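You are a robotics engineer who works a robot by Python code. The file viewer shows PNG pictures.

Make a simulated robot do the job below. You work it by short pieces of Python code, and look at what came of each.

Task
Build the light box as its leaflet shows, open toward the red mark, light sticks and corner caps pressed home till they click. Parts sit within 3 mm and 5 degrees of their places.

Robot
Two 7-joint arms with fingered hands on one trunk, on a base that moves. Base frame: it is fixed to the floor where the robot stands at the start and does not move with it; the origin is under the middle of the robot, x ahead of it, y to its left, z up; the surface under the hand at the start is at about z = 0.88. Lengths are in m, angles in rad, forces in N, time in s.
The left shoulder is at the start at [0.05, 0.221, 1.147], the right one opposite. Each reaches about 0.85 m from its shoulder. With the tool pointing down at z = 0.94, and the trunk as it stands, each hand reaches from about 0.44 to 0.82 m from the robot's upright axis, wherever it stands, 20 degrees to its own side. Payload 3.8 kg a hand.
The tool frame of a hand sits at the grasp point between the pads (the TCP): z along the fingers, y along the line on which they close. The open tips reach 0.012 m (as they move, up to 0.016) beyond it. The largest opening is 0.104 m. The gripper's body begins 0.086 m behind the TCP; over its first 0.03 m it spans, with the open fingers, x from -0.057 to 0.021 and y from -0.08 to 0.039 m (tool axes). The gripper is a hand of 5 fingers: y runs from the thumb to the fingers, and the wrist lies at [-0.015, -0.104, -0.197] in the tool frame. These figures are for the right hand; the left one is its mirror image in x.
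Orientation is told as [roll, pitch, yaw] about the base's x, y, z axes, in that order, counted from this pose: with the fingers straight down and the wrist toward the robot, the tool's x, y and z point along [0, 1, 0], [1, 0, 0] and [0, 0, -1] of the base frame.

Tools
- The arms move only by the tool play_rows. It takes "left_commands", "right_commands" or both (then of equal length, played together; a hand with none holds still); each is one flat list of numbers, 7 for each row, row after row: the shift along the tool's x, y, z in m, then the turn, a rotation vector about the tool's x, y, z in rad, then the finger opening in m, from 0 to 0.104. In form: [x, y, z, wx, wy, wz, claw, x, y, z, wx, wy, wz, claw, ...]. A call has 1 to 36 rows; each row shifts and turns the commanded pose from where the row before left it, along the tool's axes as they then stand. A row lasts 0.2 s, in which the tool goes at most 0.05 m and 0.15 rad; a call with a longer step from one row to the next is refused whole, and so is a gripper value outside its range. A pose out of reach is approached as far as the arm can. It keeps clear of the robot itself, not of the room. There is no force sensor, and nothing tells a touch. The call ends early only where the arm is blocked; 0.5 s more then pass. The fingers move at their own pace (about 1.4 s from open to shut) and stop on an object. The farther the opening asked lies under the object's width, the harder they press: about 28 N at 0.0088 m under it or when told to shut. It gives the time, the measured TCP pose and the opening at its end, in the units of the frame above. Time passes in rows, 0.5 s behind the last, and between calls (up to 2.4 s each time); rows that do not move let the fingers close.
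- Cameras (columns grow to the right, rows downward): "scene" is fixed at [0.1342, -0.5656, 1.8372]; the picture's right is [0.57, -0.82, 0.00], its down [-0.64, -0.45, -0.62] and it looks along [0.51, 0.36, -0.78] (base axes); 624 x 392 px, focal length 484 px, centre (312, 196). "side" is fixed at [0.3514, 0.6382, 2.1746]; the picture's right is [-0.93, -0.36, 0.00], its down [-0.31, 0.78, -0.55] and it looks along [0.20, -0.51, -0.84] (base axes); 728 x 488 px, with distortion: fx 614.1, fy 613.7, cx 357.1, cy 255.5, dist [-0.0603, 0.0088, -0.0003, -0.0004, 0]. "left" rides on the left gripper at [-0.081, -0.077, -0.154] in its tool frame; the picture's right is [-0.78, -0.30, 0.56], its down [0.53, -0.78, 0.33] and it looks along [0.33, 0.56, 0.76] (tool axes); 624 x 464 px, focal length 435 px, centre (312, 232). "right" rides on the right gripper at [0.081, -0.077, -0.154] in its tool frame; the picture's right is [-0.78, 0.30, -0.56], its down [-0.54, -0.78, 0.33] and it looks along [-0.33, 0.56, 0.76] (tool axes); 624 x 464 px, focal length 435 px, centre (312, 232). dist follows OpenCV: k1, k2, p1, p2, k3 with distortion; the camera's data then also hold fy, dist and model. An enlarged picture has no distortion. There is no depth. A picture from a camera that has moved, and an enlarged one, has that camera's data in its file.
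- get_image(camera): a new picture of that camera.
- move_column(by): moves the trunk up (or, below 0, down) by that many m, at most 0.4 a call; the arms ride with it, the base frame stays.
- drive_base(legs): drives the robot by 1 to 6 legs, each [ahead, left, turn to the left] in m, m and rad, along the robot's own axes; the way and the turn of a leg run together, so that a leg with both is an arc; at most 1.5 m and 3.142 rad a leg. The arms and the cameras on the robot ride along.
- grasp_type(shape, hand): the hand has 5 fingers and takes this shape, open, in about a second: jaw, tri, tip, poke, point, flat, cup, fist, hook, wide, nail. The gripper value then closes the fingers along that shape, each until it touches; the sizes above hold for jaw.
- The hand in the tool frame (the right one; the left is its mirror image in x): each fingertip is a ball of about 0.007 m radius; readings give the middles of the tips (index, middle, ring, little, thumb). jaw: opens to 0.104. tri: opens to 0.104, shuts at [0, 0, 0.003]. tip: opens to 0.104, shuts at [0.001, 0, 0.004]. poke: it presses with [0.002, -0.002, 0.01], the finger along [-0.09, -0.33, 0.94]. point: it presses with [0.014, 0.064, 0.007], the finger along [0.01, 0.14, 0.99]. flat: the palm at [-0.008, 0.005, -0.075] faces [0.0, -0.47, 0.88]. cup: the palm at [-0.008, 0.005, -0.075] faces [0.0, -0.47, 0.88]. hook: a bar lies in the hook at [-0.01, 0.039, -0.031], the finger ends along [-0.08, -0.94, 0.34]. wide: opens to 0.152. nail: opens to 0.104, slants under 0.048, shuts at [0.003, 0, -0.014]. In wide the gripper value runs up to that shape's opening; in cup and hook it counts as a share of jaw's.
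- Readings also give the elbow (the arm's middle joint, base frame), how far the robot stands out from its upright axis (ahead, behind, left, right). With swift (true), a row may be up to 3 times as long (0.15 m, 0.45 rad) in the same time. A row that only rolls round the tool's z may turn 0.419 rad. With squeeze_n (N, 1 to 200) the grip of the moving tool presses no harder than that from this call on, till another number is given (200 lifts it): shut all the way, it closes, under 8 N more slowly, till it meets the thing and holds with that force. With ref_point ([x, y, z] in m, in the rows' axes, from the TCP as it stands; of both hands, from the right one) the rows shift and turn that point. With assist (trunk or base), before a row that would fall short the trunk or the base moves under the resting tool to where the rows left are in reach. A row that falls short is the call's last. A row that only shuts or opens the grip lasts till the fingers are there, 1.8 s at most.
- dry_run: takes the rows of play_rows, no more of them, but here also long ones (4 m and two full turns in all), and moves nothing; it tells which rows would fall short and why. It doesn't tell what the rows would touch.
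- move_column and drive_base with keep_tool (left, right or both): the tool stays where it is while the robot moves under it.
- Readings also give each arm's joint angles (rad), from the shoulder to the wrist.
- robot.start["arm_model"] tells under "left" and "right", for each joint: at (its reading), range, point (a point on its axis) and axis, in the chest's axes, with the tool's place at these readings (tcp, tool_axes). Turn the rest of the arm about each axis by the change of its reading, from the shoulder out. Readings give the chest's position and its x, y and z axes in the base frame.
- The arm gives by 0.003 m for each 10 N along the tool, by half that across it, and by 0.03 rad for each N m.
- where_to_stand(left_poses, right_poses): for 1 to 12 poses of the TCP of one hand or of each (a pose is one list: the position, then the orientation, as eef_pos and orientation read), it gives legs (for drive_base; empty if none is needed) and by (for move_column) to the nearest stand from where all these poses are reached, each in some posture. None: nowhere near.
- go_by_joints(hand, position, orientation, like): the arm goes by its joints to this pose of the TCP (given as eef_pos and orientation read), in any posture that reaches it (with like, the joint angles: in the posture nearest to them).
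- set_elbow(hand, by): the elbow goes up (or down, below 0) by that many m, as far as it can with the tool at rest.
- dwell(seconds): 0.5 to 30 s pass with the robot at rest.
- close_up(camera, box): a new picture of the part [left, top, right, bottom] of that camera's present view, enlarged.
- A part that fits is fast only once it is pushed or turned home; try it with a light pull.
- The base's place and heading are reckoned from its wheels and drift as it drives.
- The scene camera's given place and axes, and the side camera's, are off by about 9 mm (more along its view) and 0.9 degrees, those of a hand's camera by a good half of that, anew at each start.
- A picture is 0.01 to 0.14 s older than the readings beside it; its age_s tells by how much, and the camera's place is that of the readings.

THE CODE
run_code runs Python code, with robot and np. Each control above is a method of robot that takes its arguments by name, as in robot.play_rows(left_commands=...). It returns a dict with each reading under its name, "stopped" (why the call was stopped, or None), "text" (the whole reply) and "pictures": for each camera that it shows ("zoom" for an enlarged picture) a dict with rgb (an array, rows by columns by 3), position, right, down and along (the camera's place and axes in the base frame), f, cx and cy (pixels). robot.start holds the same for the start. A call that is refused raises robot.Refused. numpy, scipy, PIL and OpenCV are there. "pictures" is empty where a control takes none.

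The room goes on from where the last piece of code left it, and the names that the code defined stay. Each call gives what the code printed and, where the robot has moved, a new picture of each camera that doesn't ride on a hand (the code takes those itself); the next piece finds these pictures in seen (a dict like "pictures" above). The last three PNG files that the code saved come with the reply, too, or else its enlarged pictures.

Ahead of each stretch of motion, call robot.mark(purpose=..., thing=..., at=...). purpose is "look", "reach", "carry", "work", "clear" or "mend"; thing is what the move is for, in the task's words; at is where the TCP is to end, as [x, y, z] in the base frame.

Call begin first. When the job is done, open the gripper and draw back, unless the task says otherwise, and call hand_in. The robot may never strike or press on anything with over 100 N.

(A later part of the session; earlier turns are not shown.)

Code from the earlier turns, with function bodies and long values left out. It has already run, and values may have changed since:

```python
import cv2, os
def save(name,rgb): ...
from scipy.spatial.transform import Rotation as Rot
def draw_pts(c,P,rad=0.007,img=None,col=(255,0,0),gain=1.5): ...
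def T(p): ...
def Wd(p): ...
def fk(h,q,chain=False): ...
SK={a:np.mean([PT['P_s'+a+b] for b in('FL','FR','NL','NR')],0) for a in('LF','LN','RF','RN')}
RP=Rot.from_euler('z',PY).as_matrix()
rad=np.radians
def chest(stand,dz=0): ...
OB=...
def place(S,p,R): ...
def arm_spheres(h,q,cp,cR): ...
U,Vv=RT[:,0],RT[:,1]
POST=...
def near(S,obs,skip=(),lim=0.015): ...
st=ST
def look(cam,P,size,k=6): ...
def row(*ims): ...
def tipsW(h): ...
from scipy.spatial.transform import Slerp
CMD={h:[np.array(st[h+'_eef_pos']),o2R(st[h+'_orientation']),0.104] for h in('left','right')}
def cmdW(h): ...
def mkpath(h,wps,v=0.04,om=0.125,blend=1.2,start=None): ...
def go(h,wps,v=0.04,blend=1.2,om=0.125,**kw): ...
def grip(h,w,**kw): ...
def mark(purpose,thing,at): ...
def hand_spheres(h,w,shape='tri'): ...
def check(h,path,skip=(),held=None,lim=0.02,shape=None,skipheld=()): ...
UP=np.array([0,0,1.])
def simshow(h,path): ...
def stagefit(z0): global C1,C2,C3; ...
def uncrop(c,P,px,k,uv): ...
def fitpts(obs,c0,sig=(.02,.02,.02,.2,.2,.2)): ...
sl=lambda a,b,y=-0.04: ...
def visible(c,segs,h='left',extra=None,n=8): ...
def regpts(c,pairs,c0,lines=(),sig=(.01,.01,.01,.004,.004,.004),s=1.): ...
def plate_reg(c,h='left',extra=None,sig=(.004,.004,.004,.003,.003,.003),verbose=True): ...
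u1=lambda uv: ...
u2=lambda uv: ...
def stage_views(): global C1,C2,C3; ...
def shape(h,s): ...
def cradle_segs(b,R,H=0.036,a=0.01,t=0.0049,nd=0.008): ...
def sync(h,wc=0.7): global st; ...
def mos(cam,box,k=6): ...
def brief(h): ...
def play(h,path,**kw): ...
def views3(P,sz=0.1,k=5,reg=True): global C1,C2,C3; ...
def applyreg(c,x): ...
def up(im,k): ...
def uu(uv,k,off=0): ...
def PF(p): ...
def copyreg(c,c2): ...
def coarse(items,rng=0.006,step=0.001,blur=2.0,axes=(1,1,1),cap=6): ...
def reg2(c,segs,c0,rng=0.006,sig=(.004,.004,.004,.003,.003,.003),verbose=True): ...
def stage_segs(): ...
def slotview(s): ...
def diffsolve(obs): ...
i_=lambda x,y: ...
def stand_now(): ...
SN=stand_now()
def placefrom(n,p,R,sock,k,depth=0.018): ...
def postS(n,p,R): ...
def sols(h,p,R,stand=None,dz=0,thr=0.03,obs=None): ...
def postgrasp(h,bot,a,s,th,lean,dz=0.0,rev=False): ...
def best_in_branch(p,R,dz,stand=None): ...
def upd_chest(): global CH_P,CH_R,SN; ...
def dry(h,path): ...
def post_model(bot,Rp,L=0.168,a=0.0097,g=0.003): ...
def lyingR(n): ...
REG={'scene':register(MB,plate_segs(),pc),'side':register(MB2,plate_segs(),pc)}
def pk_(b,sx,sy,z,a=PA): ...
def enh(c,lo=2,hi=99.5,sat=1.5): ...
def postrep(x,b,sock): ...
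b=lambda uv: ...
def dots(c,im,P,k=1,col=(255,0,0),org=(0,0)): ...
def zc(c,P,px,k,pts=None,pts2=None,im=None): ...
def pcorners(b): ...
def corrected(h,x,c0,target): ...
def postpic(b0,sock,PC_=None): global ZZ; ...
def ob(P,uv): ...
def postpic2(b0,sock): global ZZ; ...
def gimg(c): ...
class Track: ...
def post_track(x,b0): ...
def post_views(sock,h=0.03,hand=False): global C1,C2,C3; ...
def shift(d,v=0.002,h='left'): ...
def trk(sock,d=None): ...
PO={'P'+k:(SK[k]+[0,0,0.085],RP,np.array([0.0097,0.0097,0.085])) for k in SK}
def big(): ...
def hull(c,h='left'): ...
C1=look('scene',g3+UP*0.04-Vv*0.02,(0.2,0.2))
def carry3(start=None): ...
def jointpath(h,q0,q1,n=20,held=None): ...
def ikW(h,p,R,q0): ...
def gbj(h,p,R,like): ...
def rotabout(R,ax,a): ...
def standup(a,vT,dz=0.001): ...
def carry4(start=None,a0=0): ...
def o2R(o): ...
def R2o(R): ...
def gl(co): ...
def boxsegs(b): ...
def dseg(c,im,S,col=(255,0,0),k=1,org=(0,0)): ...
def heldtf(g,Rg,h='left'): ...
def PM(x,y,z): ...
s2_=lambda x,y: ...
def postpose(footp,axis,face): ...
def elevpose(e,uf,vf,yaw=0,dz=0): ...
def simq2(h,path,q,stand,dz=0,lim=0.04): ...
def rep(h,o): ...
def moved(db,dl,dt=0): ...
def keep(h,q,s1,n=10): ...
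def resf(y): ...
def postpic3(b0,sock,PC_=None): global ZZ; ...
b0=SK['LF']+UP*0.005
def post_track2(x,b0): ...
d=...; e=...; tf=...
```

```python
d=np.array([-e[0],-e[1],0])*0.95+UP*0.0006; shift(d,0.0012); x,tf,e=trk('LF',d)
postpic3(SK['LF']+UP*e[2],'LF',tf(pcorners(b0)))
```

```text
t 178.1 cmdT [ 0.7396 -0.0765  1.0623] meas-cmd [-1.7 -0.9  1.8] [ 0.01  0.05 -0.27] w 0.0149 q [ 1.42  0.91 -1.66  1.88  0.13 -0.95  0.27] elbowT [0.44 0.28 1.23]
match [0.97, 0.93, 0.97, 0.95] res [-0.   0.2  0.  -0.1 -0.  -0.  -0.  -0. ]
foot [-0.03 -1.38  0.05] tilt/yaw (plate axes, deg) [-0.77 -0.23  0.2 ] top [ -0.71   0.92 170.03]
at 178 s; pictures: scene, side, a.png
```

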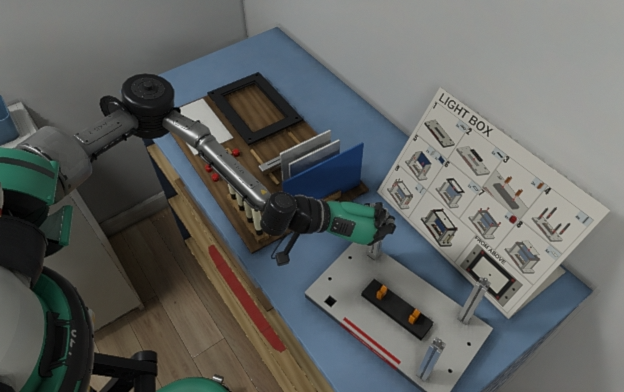

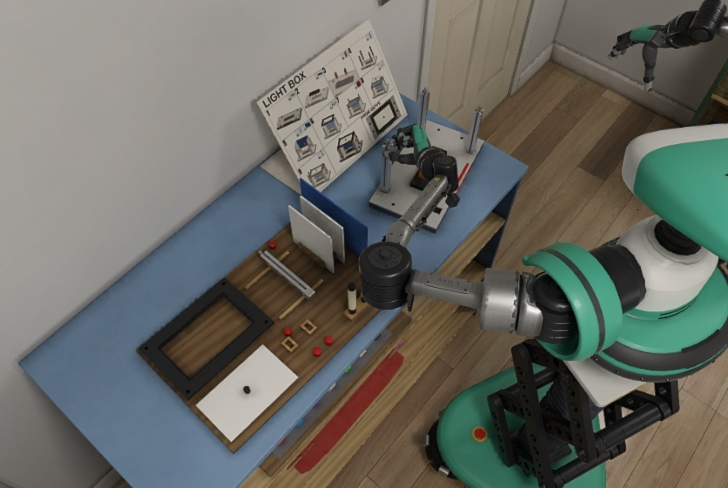

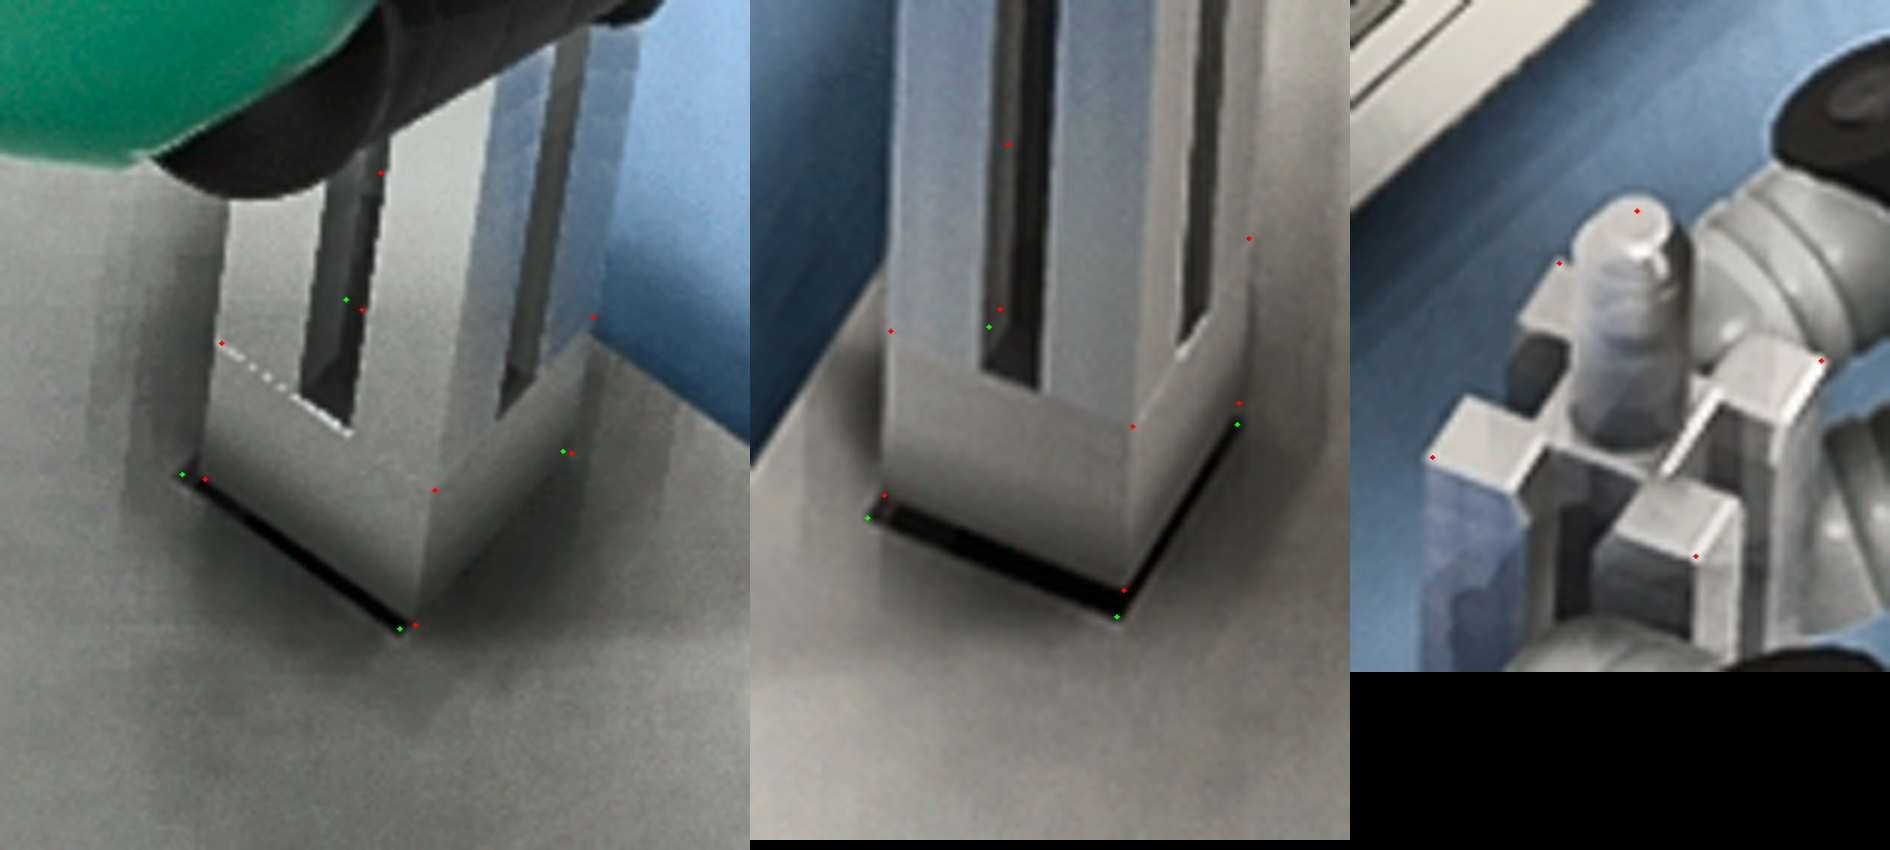

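```python
d=RP@np.array([0.0001,0.0009,0.0]); shift(d,0.0006); x,tf,e=trk('LF',d)
for i in range(3):
    ep=e@RP
    if np.abs(ep[:2]).max()>0.0009 or e[2]<-0.002: break
    d=np.array([-e[0]*0.5,-e[1]*0.5,-0.0013]); shift(d,0.0008); x,tf,e=trk('LF',d)
postpic3(SK['LF']+UP*e[2],'LF',tf(pcorners(b0)))
```

```text
t 178.8 cmdT [ 0.7395 -0.0757  1.0623] meas-cmd [-0.6  0.3  1.8] [ 0.06  0.1  -0.26] w 0.0149 q [ 1.42  0.92 -1.66  1.88  0.13 -0.95  0.27] elbowT [0.43 0.29 1.23]
match [0.98, 0.81, 0.98, 0.98] res [ 0.3 -0.6 -0.1  0.4  0.2  0.2  0.   0. ]
foot [-0.81 -0.21  0.74] tilt/yaw (plate axes, deg) [-0.83 -0.18  1.13] top [ -1.36   2.23 170.72]
t 179.5 cmdT [ 0.7399 -0.0754  1.061 ] meas-cmd [-0.4 -0.8  2. ] [ 0.05  0.01 -0.17] w 0.0149 q [ 1.42  0.92 -1.66  1.88  0.12 -0.95  0.27] elbowT [0.43 0.29 1.23]
match [0.98, 0.84, 0.96, 0.94] res [ 0.3 -0.5 -0.1  0.3  0.2  0.2  0.   0. ]
foot [ 0.43  0.64 -0.18] tilt/yaw (plate axes, deg) [-0.73 -0.29  1.37] top [ -0.46   2.79 169.8 ]
t 180.2 cmdT [ 0.7397 -0.0758  1.0597] meas-cmd [-1.  -1.3  1.4] [ 0.06  0.09 -0.28] w 0.0149 q [ 1.41  0.91 -1.66  1.87  0.12 -0.95  0.28] elbowT [0.43 0.29 1.23]
match [0.94, 0.84, 0.95, 0.95] res [ 0.2 -0.5  0.1  0.2  0.3  0.3  0.   0. ]
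foot [-0.37 -0.38 -1.5 ] tilt/yaw (plate axes, deg) [-0.73 -0.17  0.24] top [ -0.89   1.79 168.48]
t 181.2 cmdT [ 0.7399 -0.0756  1.0584] meas-cmd [-0.4 -0.9  0.8] [ 0.08  0.   -0.18] w 0.0149 q [ 1.41  0.91 -1.66  1.87  0.12 -0.95  0.28] elbowT [0.43 0.29 1.23]
match [0.91, 0.85, 0.94, 0.97] res [ 0.2 -0.4 -0.1  0.2  0.2  0.2  0.   0. ]
foot [ 0.19 -0.18 -3.59] tilt/yaw (plate axes, deg) [-0.85 -0.15  0.57] top [ -0.27   2.35 166.39]
at 181 s; pictures: scene, side, a.png
```

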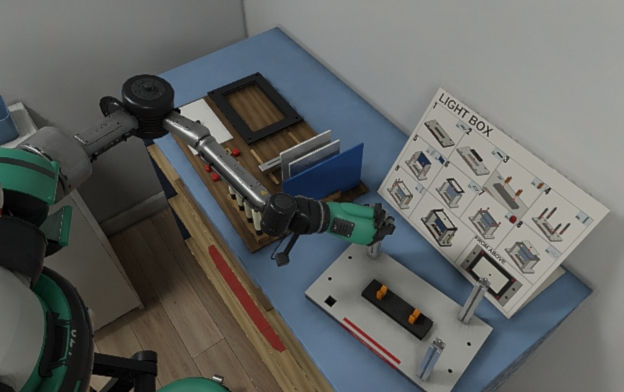

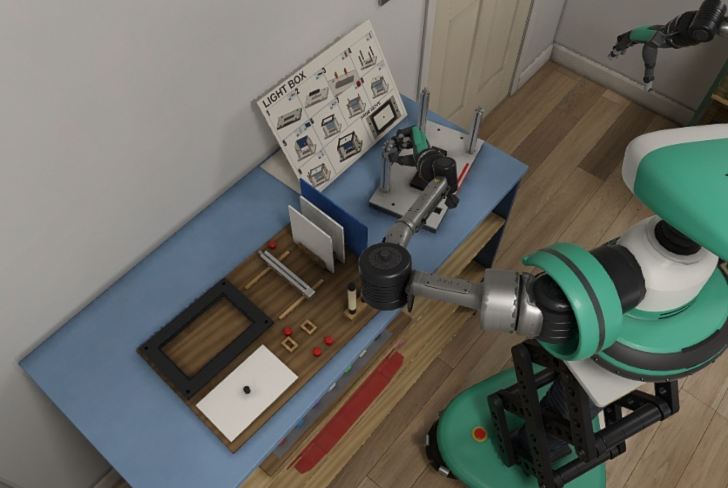

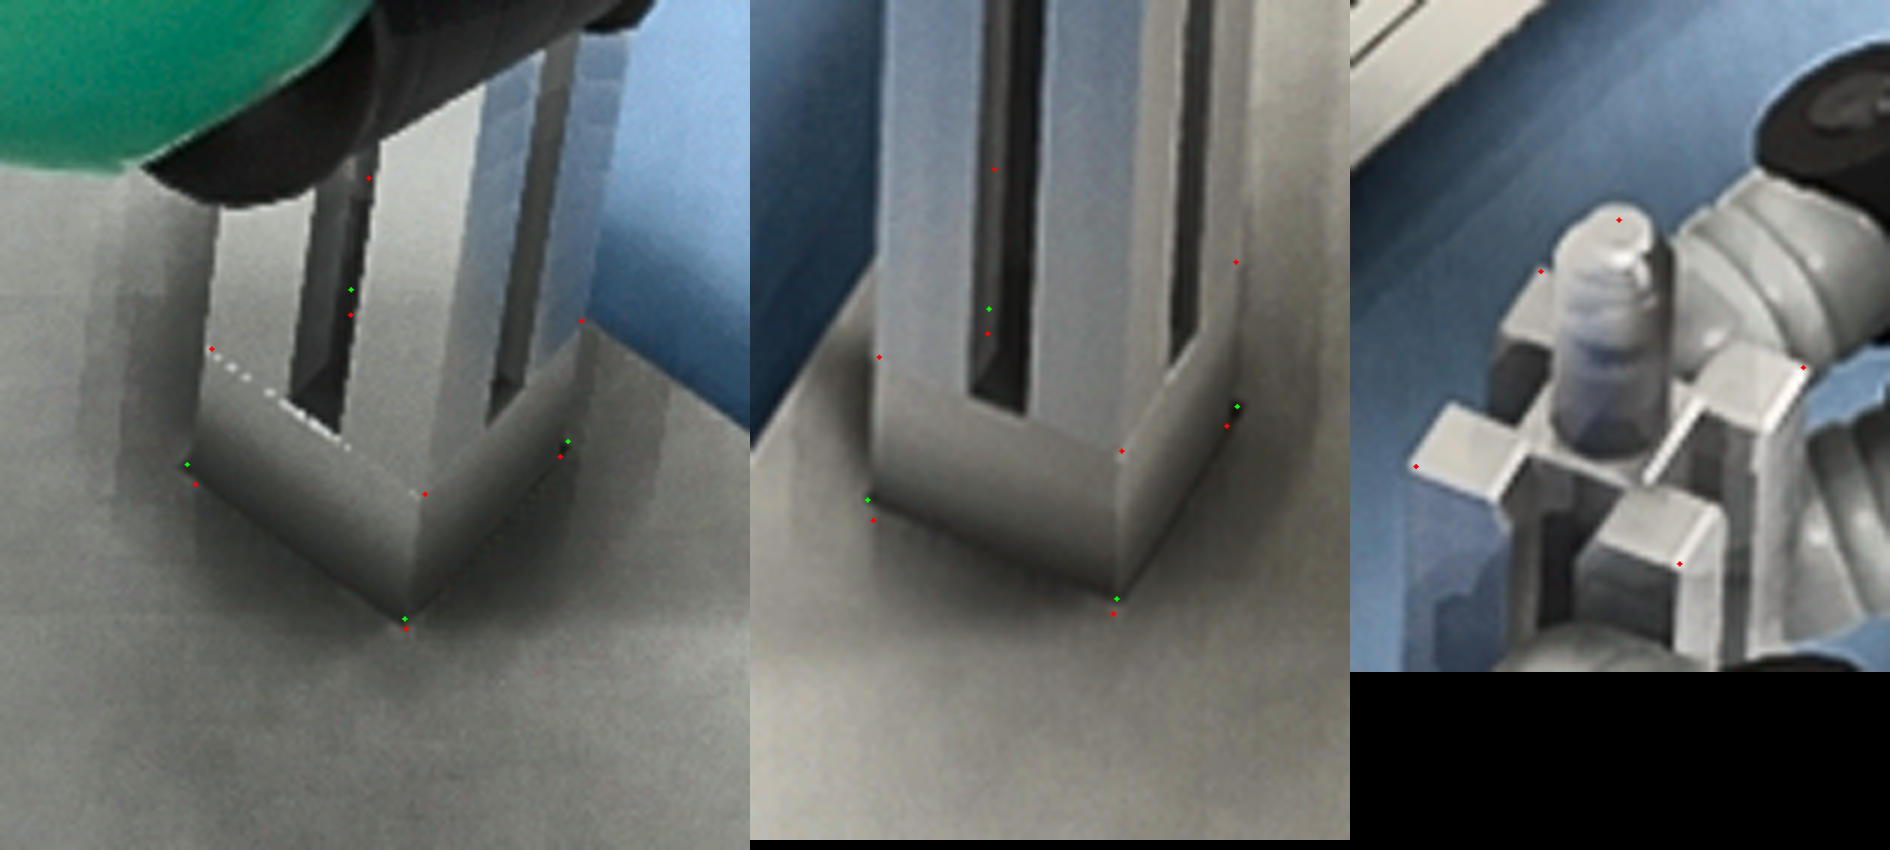

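```python
d=RP@np.array([0.0002,-0.0018,-0.0155]); p,R=cmdW('left'); check('left',[(p+d,R,0.04)],lim=0.03); simshow('left',[(p+d,R,0.04)])
shift(d,0.004); x,tf,e=trk('LF',np.array([0,0,d[2]]))
if e[2]<-0.015:
    mark('clear','third post',cmdW('left')[0]); grip('left',0.042); x,tf,e=trk('LF')
postpic3(SK['LF']+UP*e[2],'LF',tf(pcorners(b0)))
```

```text
1 rows; near: {}
sim: err 0.0 arm near {} end q [ 1.38  0.89 -1.67  1.84  0.07 -0.94  0.31] margins [1.59 1.29 0.9  0.67 2.79 1.07 2.69] elbow end [0.449 0.273 1.222]
t 182.7 cmdT [ 0.7405 -0.0773  1.0429] meas-cmd [ 0.2 -1.2  1.4] [ 0.06  0.07 -0.25] w 0.0142 q [ 1.38  0.9  -1.66  1.84  0.08 -0.94  0.3 ] elbowT [0.44 0.28 1.22]
match [0.8, 0.63, 0.71, 0.93] res [ 1.2 -2.3 -0.5  1.6  0.7  0.7  0.1  0.1]
foot [  0.2   -0.31 -16.78] tilt/yaw (plate axes, deg) [-0.62 -0.04  4.83] top [  0.     1.52 153.21]
t 184.3 cmdT [ 0.7405 -0.0773  1.0429] meas-cmd [-0.3 -0.4  1.5] [ 0.03  0.05 -0.23] w 0.0408 q [ 1.38  0.9  -1.66  1.85  0.07 -0.94  0.31] elbowT [0.44 0.28 1.22]
match [0.82, 0.64, 0.71, 0.82] res [ 1.3 -2.7  0.2  1.3  1.6  1.7  0.1  0. ]
foot [ -0.48  -1.54 -16.41] tilt/yaw (plate axes, deg) [-1.57 -0.38  1.59] top [ -1.66   3.12 153.53]
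at 184 s; pictures: scene, side, a.png
```

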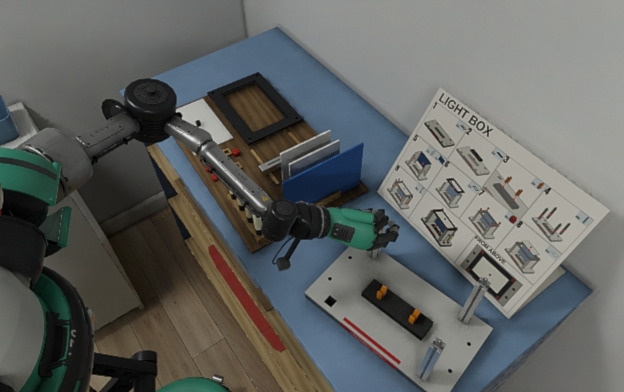

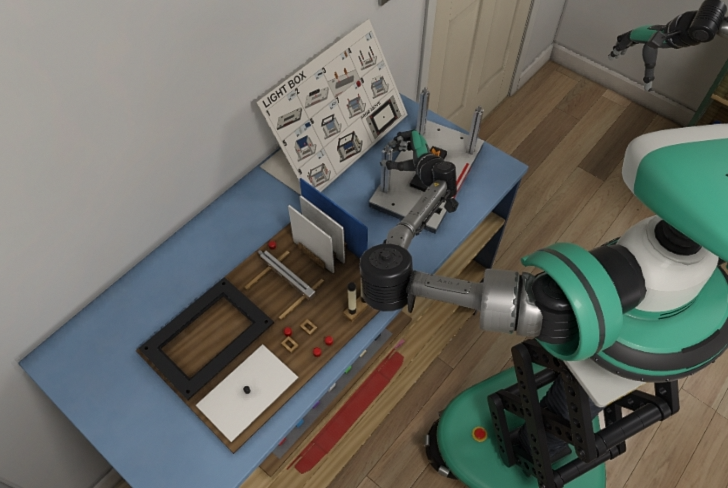

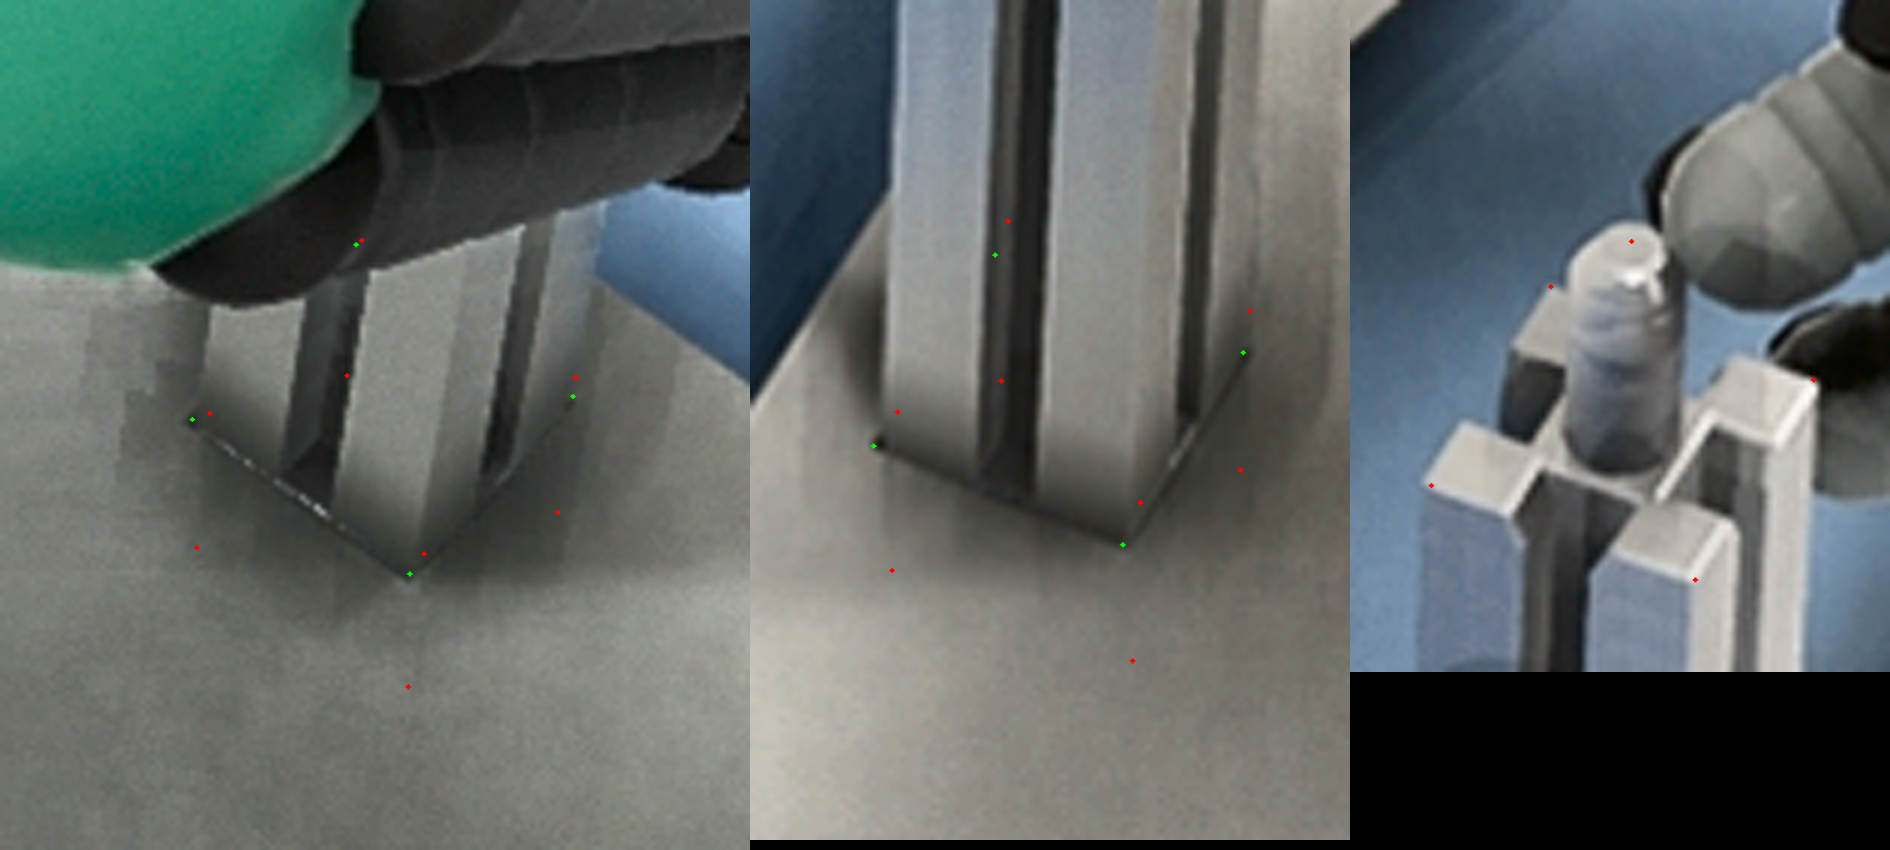

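```python
OB['PLF']=PO['PLF']
for s_,th,ln in((0.085,10,10),(0.085,15,14),(0.09,20,14)):
    g2,R2=postgrasp('left',*POST['p2'],s_,rad(th),rad(ln),0.0005); pl=placefrom('p2',g2,R2,'LN',-1,0.018)
    print(s_,th,ln,T(g2),near(place(hand_spheres('left',0.035,'tri'),g2,R2),OB,lim=0.03),near(place(hand_spheres('left',0.035,'tri'),*pl),OB,lim=0.03),T(pl[0]))
    print(' grasp'); sols('left',g2,R2); print(' place'); sols('left',*pl)
```

```text
0.085 10 10 [0.7444 0.2816 0.9126] {'tray': 5.0, 'p2': 6.6, 'table': 11.5, 'w1': 14.4} {'plate': 22.6} [ 0.6009 -0.1131  0.9757]
 grasp
   0 0.23 [ 0.89  0.52 -0.03  0.73 -0.13 -1.78  1.44] [0.43 0.21 1.13]
   0 0.39 [ 1.23  0.84 -1.33  0.73  1.01 -1.62  1.78] [0.45 0.26 1.2 ]
   0 0.16 [ 1.61  0.18  2.29  0.73 -2.7  -1.12  1.34] [0.48 0.12 1.25]
   0 0.42 [ 1.2   0.09  1.26  0.73 -1.55 -1.44  1.14] [0.46 0.1  1.17]
   0 0.26 [ 0.91  0.4   0.25  0.73 -0.44 -1.75  1.34] [0.44 0.18 1.12]
   1 0.12 [ 0.96  0.7  -0.56  0.73 -2.74  1.76 -1.52] [0.44 0.24 1.15]
   1 0.42 [ 1.46  0.84 -1.89  0.73 -1.73  1.49 -1.31] [0.46 0.26 1.23]
   1 0.42 [ 1.55  0.13  2.11  0.73  0.66  1.16 -1.87] [0.47 0.11 1.24]
   1 0.42 [ 1.16  0.11  1.17  0.73  1.69  1.48 -2.  ] [0.45 0.11 1.16]
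   1 0.17 [ 0.91  0.4   0.25  0.73  2.7   1.75 -1.8 ] [0.44 0.18 1.12]
 place
   0 0.24 [-0.16  0.04  0.08  1.9   1.14 -0.58  0.37] [0.16 0.17 0.98]
   0 0.4 [-0.15  0.39 -0.15  1.9   1.11 -0.29  0.7 ] [0.21 0.26 1.  ]
   0 0.4 [-0.03  0.74 -0.44  1.9  -0.36 -0.1   2.46] [0.27 0.32 1.05]
   0 0.4 [ 0.65  1.09 -1.33  1.9  -1.16 -0.51 -2.6 ] [0.37 0.34 1.15]
   0 0.38 [ 1.38  1.02 -2.19  1.9  -1.07 -0.8  -2.36] [0.42 0.31 1.22]
   1 0.23 [-0.16  0.04  0.08  1.9  -2.    0.58 -2.77] [0.16 0.17 0.98]
   1 0.4 [-0.13  0.48 -0.21  1.9  -2.11  0.22 -2.29] [0.22 0.28 1.01]
   1 0.4 [ 0.11  0.89 -0.64  1.9   2.12  0.21  0.12] [0.3  0.34 1.08]
   1 0.4 [ 0.85  1.1  -1.56  1.9   2.    0.58  0.61] [0.38 0.34 1.16]
   1 0.08 [ 1.61  0.9  -2.48  1.9   2.13  0.93  0.89] [0.45 0.28 1.25]
0.085 15 14 [0.7447 0.2818 0.9125] {'tray': 2.8, 'p2': 6.0, 'table': 9.4, 'w1': 24.4} {'s4': 18.7, 'plate': 27.5} [ 0.6011 -0.1132  0.976 ]
 grasp
   0 0.29 [ 1.08  0.54 -0.18  0.44 -0.   -1.71  1.39] [0.46 0.2  1.17]
   0 0.4 [ 1.33  0.72 -1.56  0.44  1.25 -1.57  1.59] [0.46 0.22 1.21]
   0 0.36 [ 1.48  0.29  2.16  0.44 -2.5  -1.34  1.27] [0.47 0.15 1.22]
   0 0.4 [ 1.2   0.29  1.01  0.44 -1.25 -1.57  1.2 ] [0.46 0.16 1.18]
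   1 0.03 [ 1.11  0.61 -0.5   0.44 -2.83  1.7  -1.69] [0.46 0.21 1.18]
   1 0.4 [ 1.37  0.71 -1.68  0.44 -1.79  1.55 -1.55] [0.46 0.22 1.21]
   1 0.31 [ 1.5   0.31  2.25  0.44  0.54  1.33 -1.85] [0.48 0.16 1.23]
   1 0.4 [ 1.27  0.26  1.29  0.44  1.58  1.51 -1.96] [0.47 0.15 1.19]
   1 0.25 [ 1.09  0.42  0.33  0.44  2.61  1.69 -1.85] [0.46 0.18 1.17]
 place
   0 0.26 [-0.12  0.05  0.1   1.91  1.06 -0.71  0.41] [0.18 0.17 0.98]
   0 0.26 [-0.1   0.5  -0.18  1.91  1.05 -0.35  0.81] [0.23 0.28 1.01]
   0 0.26 [ 0.13  0.91 -0.61  1.91 -0.36 -0.14  2.58] [0.3  0.34 1.08]
   0 0.26 [ 1.3   1.1  -2.03  1.91 -1.08 -0.59 -2.46] [0.41 0.33 1.21]
   1 0.26 [-0.12  0.05  0.1   1.91 -2.08  0.71 -2.73] [0.18 0.17 0.98]
   1 0.26 [-0.1   0.5  -0.18  1.91 -2.09  0.35 -2.34] [0.23 0.28 1.01]
   1 0.26 [ 0.22  0.98 -0.74  1.91  2.41  0.18 -0.12] [0.32 0.35 1.1 ]
   1 0.26 [ 1.11  1.13 -1.8   1.91  2.05  0.52  0.61] [0.4  0.34 1.19]
   1 0.09 [-0.11 -0.04  0.15  1.91 -2.11  0.78 -2.79] [0.17 0.15 0.98]
0.09 20 14 [0.75   0.2818 0.9124] {'tray': 2.4, 'p2': 6.0, 'table': 8.9, 'w1': 23.2, 'railF': 27.2} {'s4': 21.2} [ 0.6012 -0.1133  0.9813]
 grasp
  none
 place
   0 0.28 [-0.1   0.05  0.09  1.96  0.9  -0.78  0.51] [0.18 0.17 0.98]
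   0 0.28 [-0.1   0.41 -0.12  1.96  0.88 -0.52  0.86] [0.22 0.26 1.  ]
   0 0.28 [ 0.01  0.76 -0.38  1.96  0.55 -0.29  1.49] [0.28 0.32 1.05]
   0 0.24 [ 0.36  1.06 -0.87  1.96 -0.42 -0.27  2.76] [0.34 0.35 1.12]
   0 0.28 [ 1.54  1.07 -2.25  1.96 -0.9  -0.6  -2.58] [0.42 0.32 1.24]
   1 0.28 [-0.1   0.05  0.09  1.96 -2.25  0.78 -2.63] [0.18 0.17 0.98]
   1 0.28 [-0.1   0.41 -0.12  1.96 -2.26  0.52 -2.28] [0.22 0.26 1.  ]
   1 0.27 [ 0.01  0.76 -0.38  1.96 -2.59  0.29 -1.65] [0.28 0.32 1.05]
   1 0.28 [ 0.72  1.15 -1.3   1.96  2.42  0.36  0.07] [0.37 0.35 1.16]
   1 0.28 [ 1.54  1.07 -2.25  1.96  2.24  0.6   0.56] [0.42 0.32 1.24]
at 184 s; pictures: none, as the robot has not moved
```

```python
g2,R2=postgrasp('left',*POST['p2'],0.085,rad(10),rad(10),0.0005)
p,R=cmdW('left'); Rm=Slerp([0,1],Rot.from_matrix([R,R2])); print(np.degrees(Rot.from_matrix(R2@R.T).magnitude()))
wps=[(p+RP@[-0.035,0,0.02],R,None,0.025),(p+RP@[-0.04,0.02,0.10],Rm(0.1).as_matrix(),None),(Wd([0.70,0.12,1.16]),Rm(0.55).as_matrix(),None),(Wd([0.725,0.29,1.09]),R2,0.036),(g2+Vv*0.002+UP*0.028,R2,None,0.035)]
pa=mkpath('left',wps,v=0.042,om=0.13); check('left',pa,lim=0.03); o=simq2('left',pa,st['left_joint angles'],SN); rep('left',o)
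o2=simq2('left',mkpath('left',[(g2,R2,None)],start=pa[-1]),o[-1][0],SN); rep('left',o2)
pp,RR=placefrom('p2',g2,R2,'LN',-1,-0.03); Rm=Slerp([0,1],Rot.from_matrix([R2,RR])); print(np.degrees(Rot.from_matrix(RR@R2.T).magnitude()))
def carry2(start=None): return mkpath('left',[(g2+UP*0.03,R2,None,0.02),(g2+UP*0.17-U*0.03,R2,None),(Wd([0.68,0.16,1.17]),Rm(0.3).as_matrix(),None),(Wd([0.62,-0.08,1.16]),Rm(0.9).as_matrix(),None),(pp+UP*0.06,RR,None),(pp,RR,None,0.02)],v=0.04,om=0.12,start=start)
pb=carry2((g2,R2,0.009)); t_=OB.pop('p2'); check('left',pb,held=postS('p2',g2,R2),lim=0.03); OB['p2']=t_
o3=simq2('left',pb+[(pp-UP*0.048,RR,0.009)],o2[-1][0],SN); rep('left',o3)
for i,a_ in enumerate(o3): print(i,a_[0].round(2),round(a_[1],4),a_[2],a_[3].round(3))
```

```text
167.75985766571665
31 rows; near: {'PLF': (8.7, 0), 'p2': (14.2, 30)}
err 0.0211 {} end [ 1.28  0.89 -1.36  0.8   1.04 -1.67  1.78] marg [1.43 1.28 0.9  0.47 1.83 0.   1.21] maxstep 0.14 elbow [0.45 0.27 1.21]
err 0.0 {'w1': (37.4, 3)} end [ 1.24  0.85 -1.36  0.73  1.04 -1.61  1.78] marg [1.69 1.25 1.2  0.7  1.82 0.34 1.22] maxstep 0.03 elbow [0.45 0.26 1.2 ]
111.53985205385416
28 rows; near: {'tray': (9.1, 0), 'w1': (15.3, 0), 'table': (15.6, 0), 'held-railF': (-1.0, 0), 'held-railN': (-1.0, 0), 'held-tray': (6.5, 0), 'held-table': (13.1, 0), 'held-c4': (20.3, 0), 'held-plate': (25.5, 27)}
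err 0.0131 {'w1': (39.2, 0)} end [ 0.04  0.82 -0.54  1.9  -0.83 -0.15  3.  ] marg [1.19 1.04 1.2  0.2  1.58 0.02 0.  ] maxstep 0.36 elbow [0.28 0.33 1.06]
0 [ 1.24  0.85 -1.36  0.74  1.04 -1.62  1.78] 0.0 {'w1': 39.2} [0.447 0.263 1.202]
1 [ 1.26  0.87 -1.36  0.77  1.04 -1.65  1.79] 0.0 {} [0.446 0.268 1.207]
2 [ 1.29  0.91 -1.35  0.85  1.04 -1.7   1.8 ] 0.0 {} [0.443 0.279 1.217]
3 [ 1.34  0.98 -1.34  0.97  1.04 -1.79  1.82] 0.0 {} [0.437 0.295 1.229]
4 [ 1.39  1.04 -1.33  1.06  1.05 -1.87  1.82] 0.0 {} [0.431 0.308 1.242]
5 [ 1.45  1.07 -1.31  1.13  1.05 -1.95  1.82] 0.0 {} [0.426 0.317 1.254]
6 [ 1.47  1.13 -1.28  1.25  1.08 -1.99  1.84] 0.0 {} [0.417 0.33  1.261]
7 [ 1.47  1.19 -1.23  1.41  1.13 -1.96  1.9 ] 0.0 {} [0.405 0.345 1.264]
8 [ 1.47  1.24 -1.2   1.54  1.18 -1.92  1.94] 0.0 {} [0.395 0.356 1.267]
9 [ 1.47  1.29 -1.16  1.66  1.22 -1.86  1.98] 0.0 {} [0.385 0.365 1.27 ]
10 [ 1.48  1.33 -1.13  1.76  1.25 -1.8   2.01] 0.0 {} [0.377 0.373 1.272]
11 [ 1.46  1.37 -1.11  1.86  1.28 -1.7   2.04] 0.0 {} [0.367 0.38  1.273]
12 [ 1.44  1.41 -1.11  1.95  1.28 -1.58  2.07] 0.0 {} [0.357 0.388 1.273]
13 [ 1.41  1.45 -1.11  2.04  1.27 -1.45  2.1 ] 0.0 {} [0.347 0.395 1.273]
14 [ 1.38  1.49 -1.12  2.12  1.23 -1.31  2.14] 0.0 {} [0.339 0.4   1.273]
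15 [ 1.35  1.51 -1.14  2.18  1.18 -1.17  2.18] 0.0 {} [0.333 0.403 1.273]
16 [ 1.32  1.53 -1.17  2.24  1.09 -1.03  2.23] 0.0 {} [0.33  0.405 1.272]
17 [ 1.29  1.53 -1.19  2.28  0.98 -0.9   2.29] 0.0 {} [0.33  0.406 1.27 ]
18 [ 1.25  1.51 -1.22  2.3   0.82 -0.78  2.38] 0.0 {} [0.333 0.404 1.266]
19 [ 1.21  1.49 -1.25  2.31  0.64 -0.68  2.49] 0.0001 {} [0.339 0.4   1.26 ]
20 [ 1.16  1.44 -1.27  2.31  0.4  -0.59  2.64] 0.0001 {} [0.348 0.393 1.251]
21 [ 1.05  1.39 -1.29  2.28  0.05 -0.52  2.86] 0.0 {} [0.357 0.386 1.236]
22 [ 0.78  1.3  -1.14  2.22 -0.31 -0.47  3.  ] 0.0131 {} [0.359 0.377 1.205]
23 [ 0.43  1.18 -0.85  2.15 -0.49 -0.4   3.  ] 0.0094 {} [0.344 0.368 1.157]
24 [ 0.3   1.1  -0.75  2.11 -0.54 -0.35  3.  ] 0.0009 {} [0.333 0.363 1.134]
25 [ 0.22  1.04 -0.7   2.06 -0.61 -0.32  3.  ] 0.0002 {} [0.323 0.357 1.116]
26 [ 0.18  1.   -0.66  2.03 -0.65 -0.29  3.  ] 0.0001 {} [0.316 0.353 1.105]
27 [ 0.17  1.   -0.66  2.03 -0.66 -0.28  3.  ] 0.0001 {} [0.315 0.352 1.103]
28 [ 0.04  0.82 -0.54  1.9  -0.83 -0.15  3.  ] 0.0001 {} [0.282 0.329 1.061]
at 184 s; pictures: none, as the robot has not moved
```

```python
def jointpath(h,q0,q1,n=24,held=None,lim=0.05,w=None,stand=None,dz=0,show=False):
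    cp,cR=chest(SN if stand is None else stand,dz); P=[]; m={}
    for s in np.linspace(0,1,n):
        q=np.array(q0)+(np.array(q1)-q0)*s; p_,R_=fk(h,q); P.append((cp+cR@p_,cR@R_,w or CMD[h][2]))
        for k,d in near(arm_spheres(h,q,cp,cR)[0],OB,lim=lim).items(): m[k]=min(m.get(k,999),d)
    check(h,P,held=held,lim=lim); print('arm',m)
    if show: print(np.array([T(a_[0]) for a_ in P[::4]]).round(2).tolist())
    return P
Rm=Slerp([0,1],Rot.from_matrix([R,R2]))
wps=[(p+RP@[-0.035,0,0.02],R,None,0.025),(p+RP@[-0.04,0.02,0.09],Rm(0.1).as_matrix(),None),(Wd([0.70,0.12,1.14]),Rm(0.45).as_matrix(),None),(Wd([0.72,0.28,1.10]),Rm(0.8).as_matrix(),None),(Wd([0.738,0.29,1.0]),R2,0.036),(g2+Vv*0.002+UP*0.028,R2,None,0.035)]
pa=mkpath('left',wps,v=0.042,om=0.13); check('left',pa,lim=0.04); o=simq2('left',pa,st['left_joint angles'],SN); rep('left',o)
o2=simq2('left',mkpath('left',[(g2,R2,None)],start=pa[-1]),o[-1][0],SN)
Rm=Slerp([0,1],Rot.from_matrix([R2,RR]))
def carry2(start=None): return mkpath('left',[(g2+UP*0.03,R2,None,0.02),(g2+UP*0.17-U*0.03,Rm(0.05).as_matrix(),None),(Wd([0.69,0.19,1.18]),Rm(0.28).as_matrix(),None)],v=0.04,om=0.12,start=start)
pb=carry2((g2,R2,0.009)); t_=OB.pop('p2'); check('left',pb,held=postS('p2',g2,R2),lim=0.03); o3=simq2('left',pb,o2[-1][0],SN); rep('left',o3)
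qb,e_=ikW('left',pp+UP*0.03,RR,[1.1,1.2,-1.7,2.05,2.2,0.6,0.5]); print(qb.round(2),e_)
jointpath('left',o3[-1][0],qb,held=postS('p2',g2,R2),show=True); OB['p2']=t_
rep('left',simq2('left',mkpath('left',[(pp-UP*0.048,RR,None)],start=(pp+UP*0.03,RR,0.009)),qb,SN))
```

```text
29 rows; near: {'PLF': (8.7, 0), 'p2': (14.2, 28), 'tray': (32.9, 28), 'w1': (35.6, 28), 'table': (39.4, 28)}
err 0.0 {} end [ 1.14  0.85 -1.04  0.8   0.81 -1.74  1.73] marg [1.52 1.26 0.9  0.46 2.04 0.04 1.27] maxstep 0.13 elbow [0.44 0.27 1.19]
12 rows; near: {'tray': (8.7, 0), 'w1': (15.1, 0), 'table': (15.3, 0), 'held-railF': (-1.3, 0), 'held-railN': (-1.3, 0), 'held-tray': (6.2, 0), 'held-table': (12.8, 0), 'held-c4': (20.2, 0)}
err 0.0001 {'w1': (38.7, 0)} end [ 1.2   1.28 -0.74  1.72  1.16 -1.89  1.9 ] marg [1.75 1.22 1.52 0.7  1.7  0.01 1.1 ] maxstep 0.14 elbow [0.38 0.37 1.25]
[ 1.14  1.22 -1.7   2.1   2.31  0.56  0.42] 2.2926971292815044e-16
24 rows; near: {'held-blue': (34.9, 5), 's4': (44.8, 22)}
arm {'s4': 37.2}
[[0.69, 0.19, 1.18], [0.68, 0.08, 1.13], [0.65, -0.02, 1.11], [0.61, -0.09, 1.1], [0.59, -0.13, 1.1], [0.59, -0.13, 1.08]]
err 0.0 {'s4': (33.0, 4)} end [ 0.99  1.1  -1.72  1.9   2.01  0.63  0.65] marg [1.83 1.34 0.84 0.42 0.58 1.37 2.35] maxstep 0.12 elbow [0.39 0.33 1.18]
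at 184 s; pictures: none, as the robot has not moved
```

```python
mark('reach','last post',g2); play('left',pa)
bot,a=POST['p2']; Rp=np.stack([np.cross(a,UP),UP,a],1)
C3=look('left',g2,0.2,2); im=enh(C3).copy(); dseg(C3,im,post_model(bot,Rp,L=0.17)); draw_pts(C3,tipsW('left'),img=im,col=(0,0,255))
C2=look('side',g2,0.24); applyreg(C2,REG['side']); im2=enh(C2).copy(); dseg(C2,im2,post_model(bot,Rp,L=0.17)); draw_pts(C2,tipsW('left'),img=im2,col=(0,0,255)); save('a.png',row(im,im2)); print([T(t) for t in tipsW('left')])
```

```text
t 190.5 cmdT [0.7444 0.2836 0.9406] meas-cmd [-1.7 -0.2  1.1] [-0.11 -0.12  0.17] w 0.0356 q [ 1.13  0.87 -1.03  0.83  0.81 -1.75  1.74] elbowT [0.43 0.28 1.19]
[array([0.752 , 0.307 , 0.9312]), array([0.7343, 0.3079, 0.9344]), array([0.7288, 0.2868, 1.0008]), array([0.7189, 0.2872, 1.0083]), array([0.7434, 0.2569, 0.9421])]
at 191 s; pictures: scene, side, a.png
```

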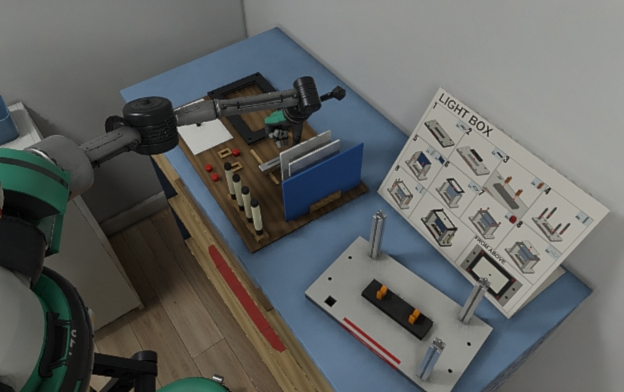

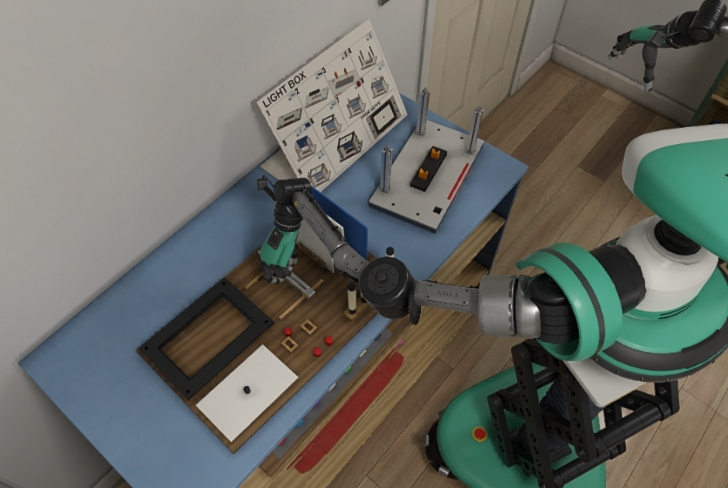

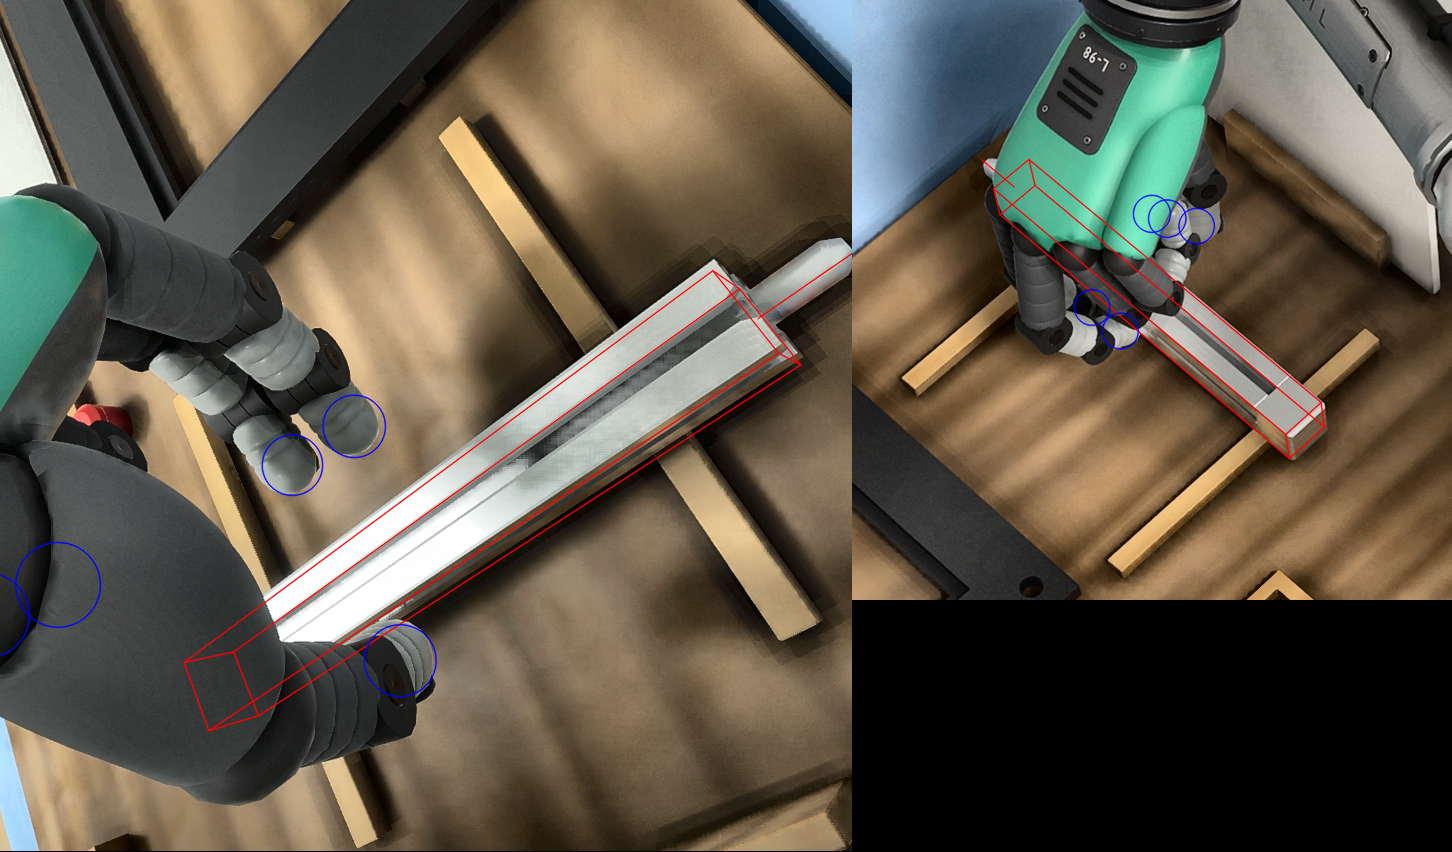

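```python
go('left',[(g2+Vv*0.001+UP*0.0005,None,0.033,0.015)],blend=0.7)
grip('left',0.009,squeeze_n=16); g2c=cmdW('left')[0]; print([T(t) for t in tipsW('left')][0:5:1])
if 0.012<st['left_grip_width']<0.02:
    OB.pop('p2'); mark('carry','last post',pp-UP*0.048)
    pb=carry2(); simshow('left',pb); play('left',pb)
    tf=heldtf(g2c,R2); S=[(tf(s_[0]),tf(s_[1])) for s_ in post_model(bot,Rp,L=0.17)]
    views3(tf(bot+a*0.085),0.24,2); save('a.png',row(*[dseg(c,enh(c).copy(),S) for c in(C1,C2,C3)]))
```

```text
t 191.7 cmdT [0.7444 0.2826 0.9131] meas-cmd [-1.2  0.3  0.9] [-0.11 -0.19  0.14] w 0.0328 q [ 1.11  0.82 -1.03  0.75  0.8  -1.69  1.74] elbowT [0.43 0.27 1.18]
t 192.8 cmdT [0.7444 0.2826 0.9131] meas-cmd [-1.1  0.4  0.8] [-0.12 -0.18  0.1 ] w 0.0191 q [ 1.11  0.82 -1.03  0.75  0.8  -1.69  1.74] elbowT [0.43 0.27 1.18]
[array([0.7523, 0.2956, 0.9056]), array([0.7347, 0.2972, 0.9098]), array([0.7304, 0.2872, 0.9787]), array([0.722 , 0.2878, 0.9863]), array([0.744 , 0.2673, 0.9142])]
sim: err 0.0001 arm near {'w1': (39.1, 0)} end q [ 1.19  1.27 -0.72  1.71  1.16 -1.9   1.9 ] margins [1.76 1.22 1.53 0.71 1.71 0.   1.1 ] elbow end [0.382 0.368 1.249]
t 195.9 cmdT [0.69 0.19 1.18] meas-cmd [-1.5  0.3  2.6] [0.05 0.07 0.25] w 0.0185 q [ 1.19  1.28 -0.73  1.72  1.16 -1.9   1.91] elbowT [0.36 0.38 1.25]
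at 196 s; pictures: scene, side
```

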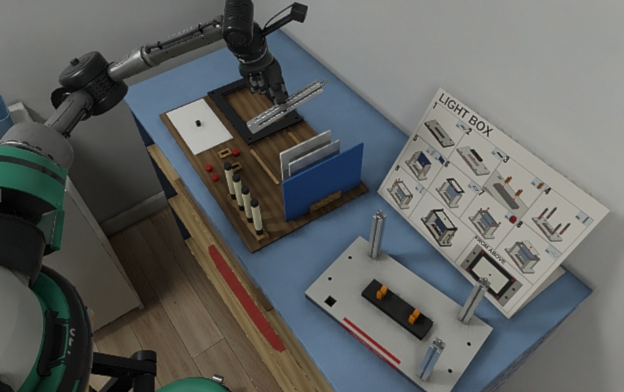

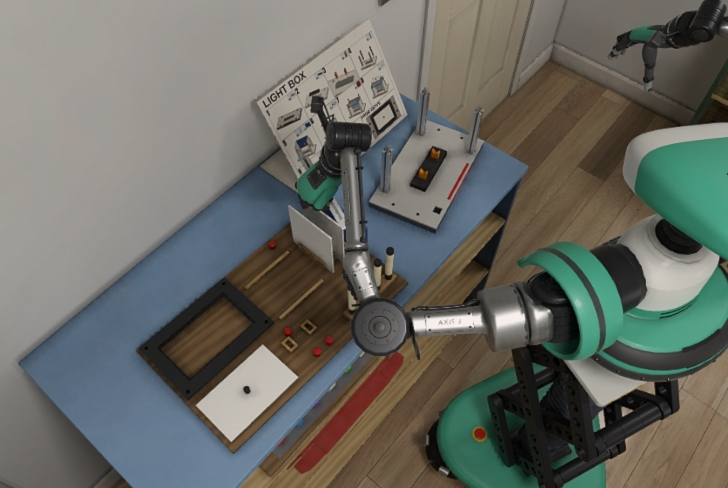

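```python
_save0=save
def save(n,im):
    if im.shape[1]>1900: im=cv2.resize(im,None,fx=1900/im.shape[1],fy=1900/im.shape[1],interpolation=cv2.INTER_AREA); print('scaled')
    _save0(n,im)
save('a.png',row(*[dseg(c,enh(c).copy(),S) for c in(C1,C3)])); print(st['left_fingertips'])
```

```text
[[-0.009, 0.0142, 0.0038], [0.0091, 0.015, 0.0025], [0.0251, -0.004, -0.0662], [0.0364, -0.0058, -0.0708], [-0.0002, -0.0152, 0.0018]]
at 196 s; pictures: a.png
```

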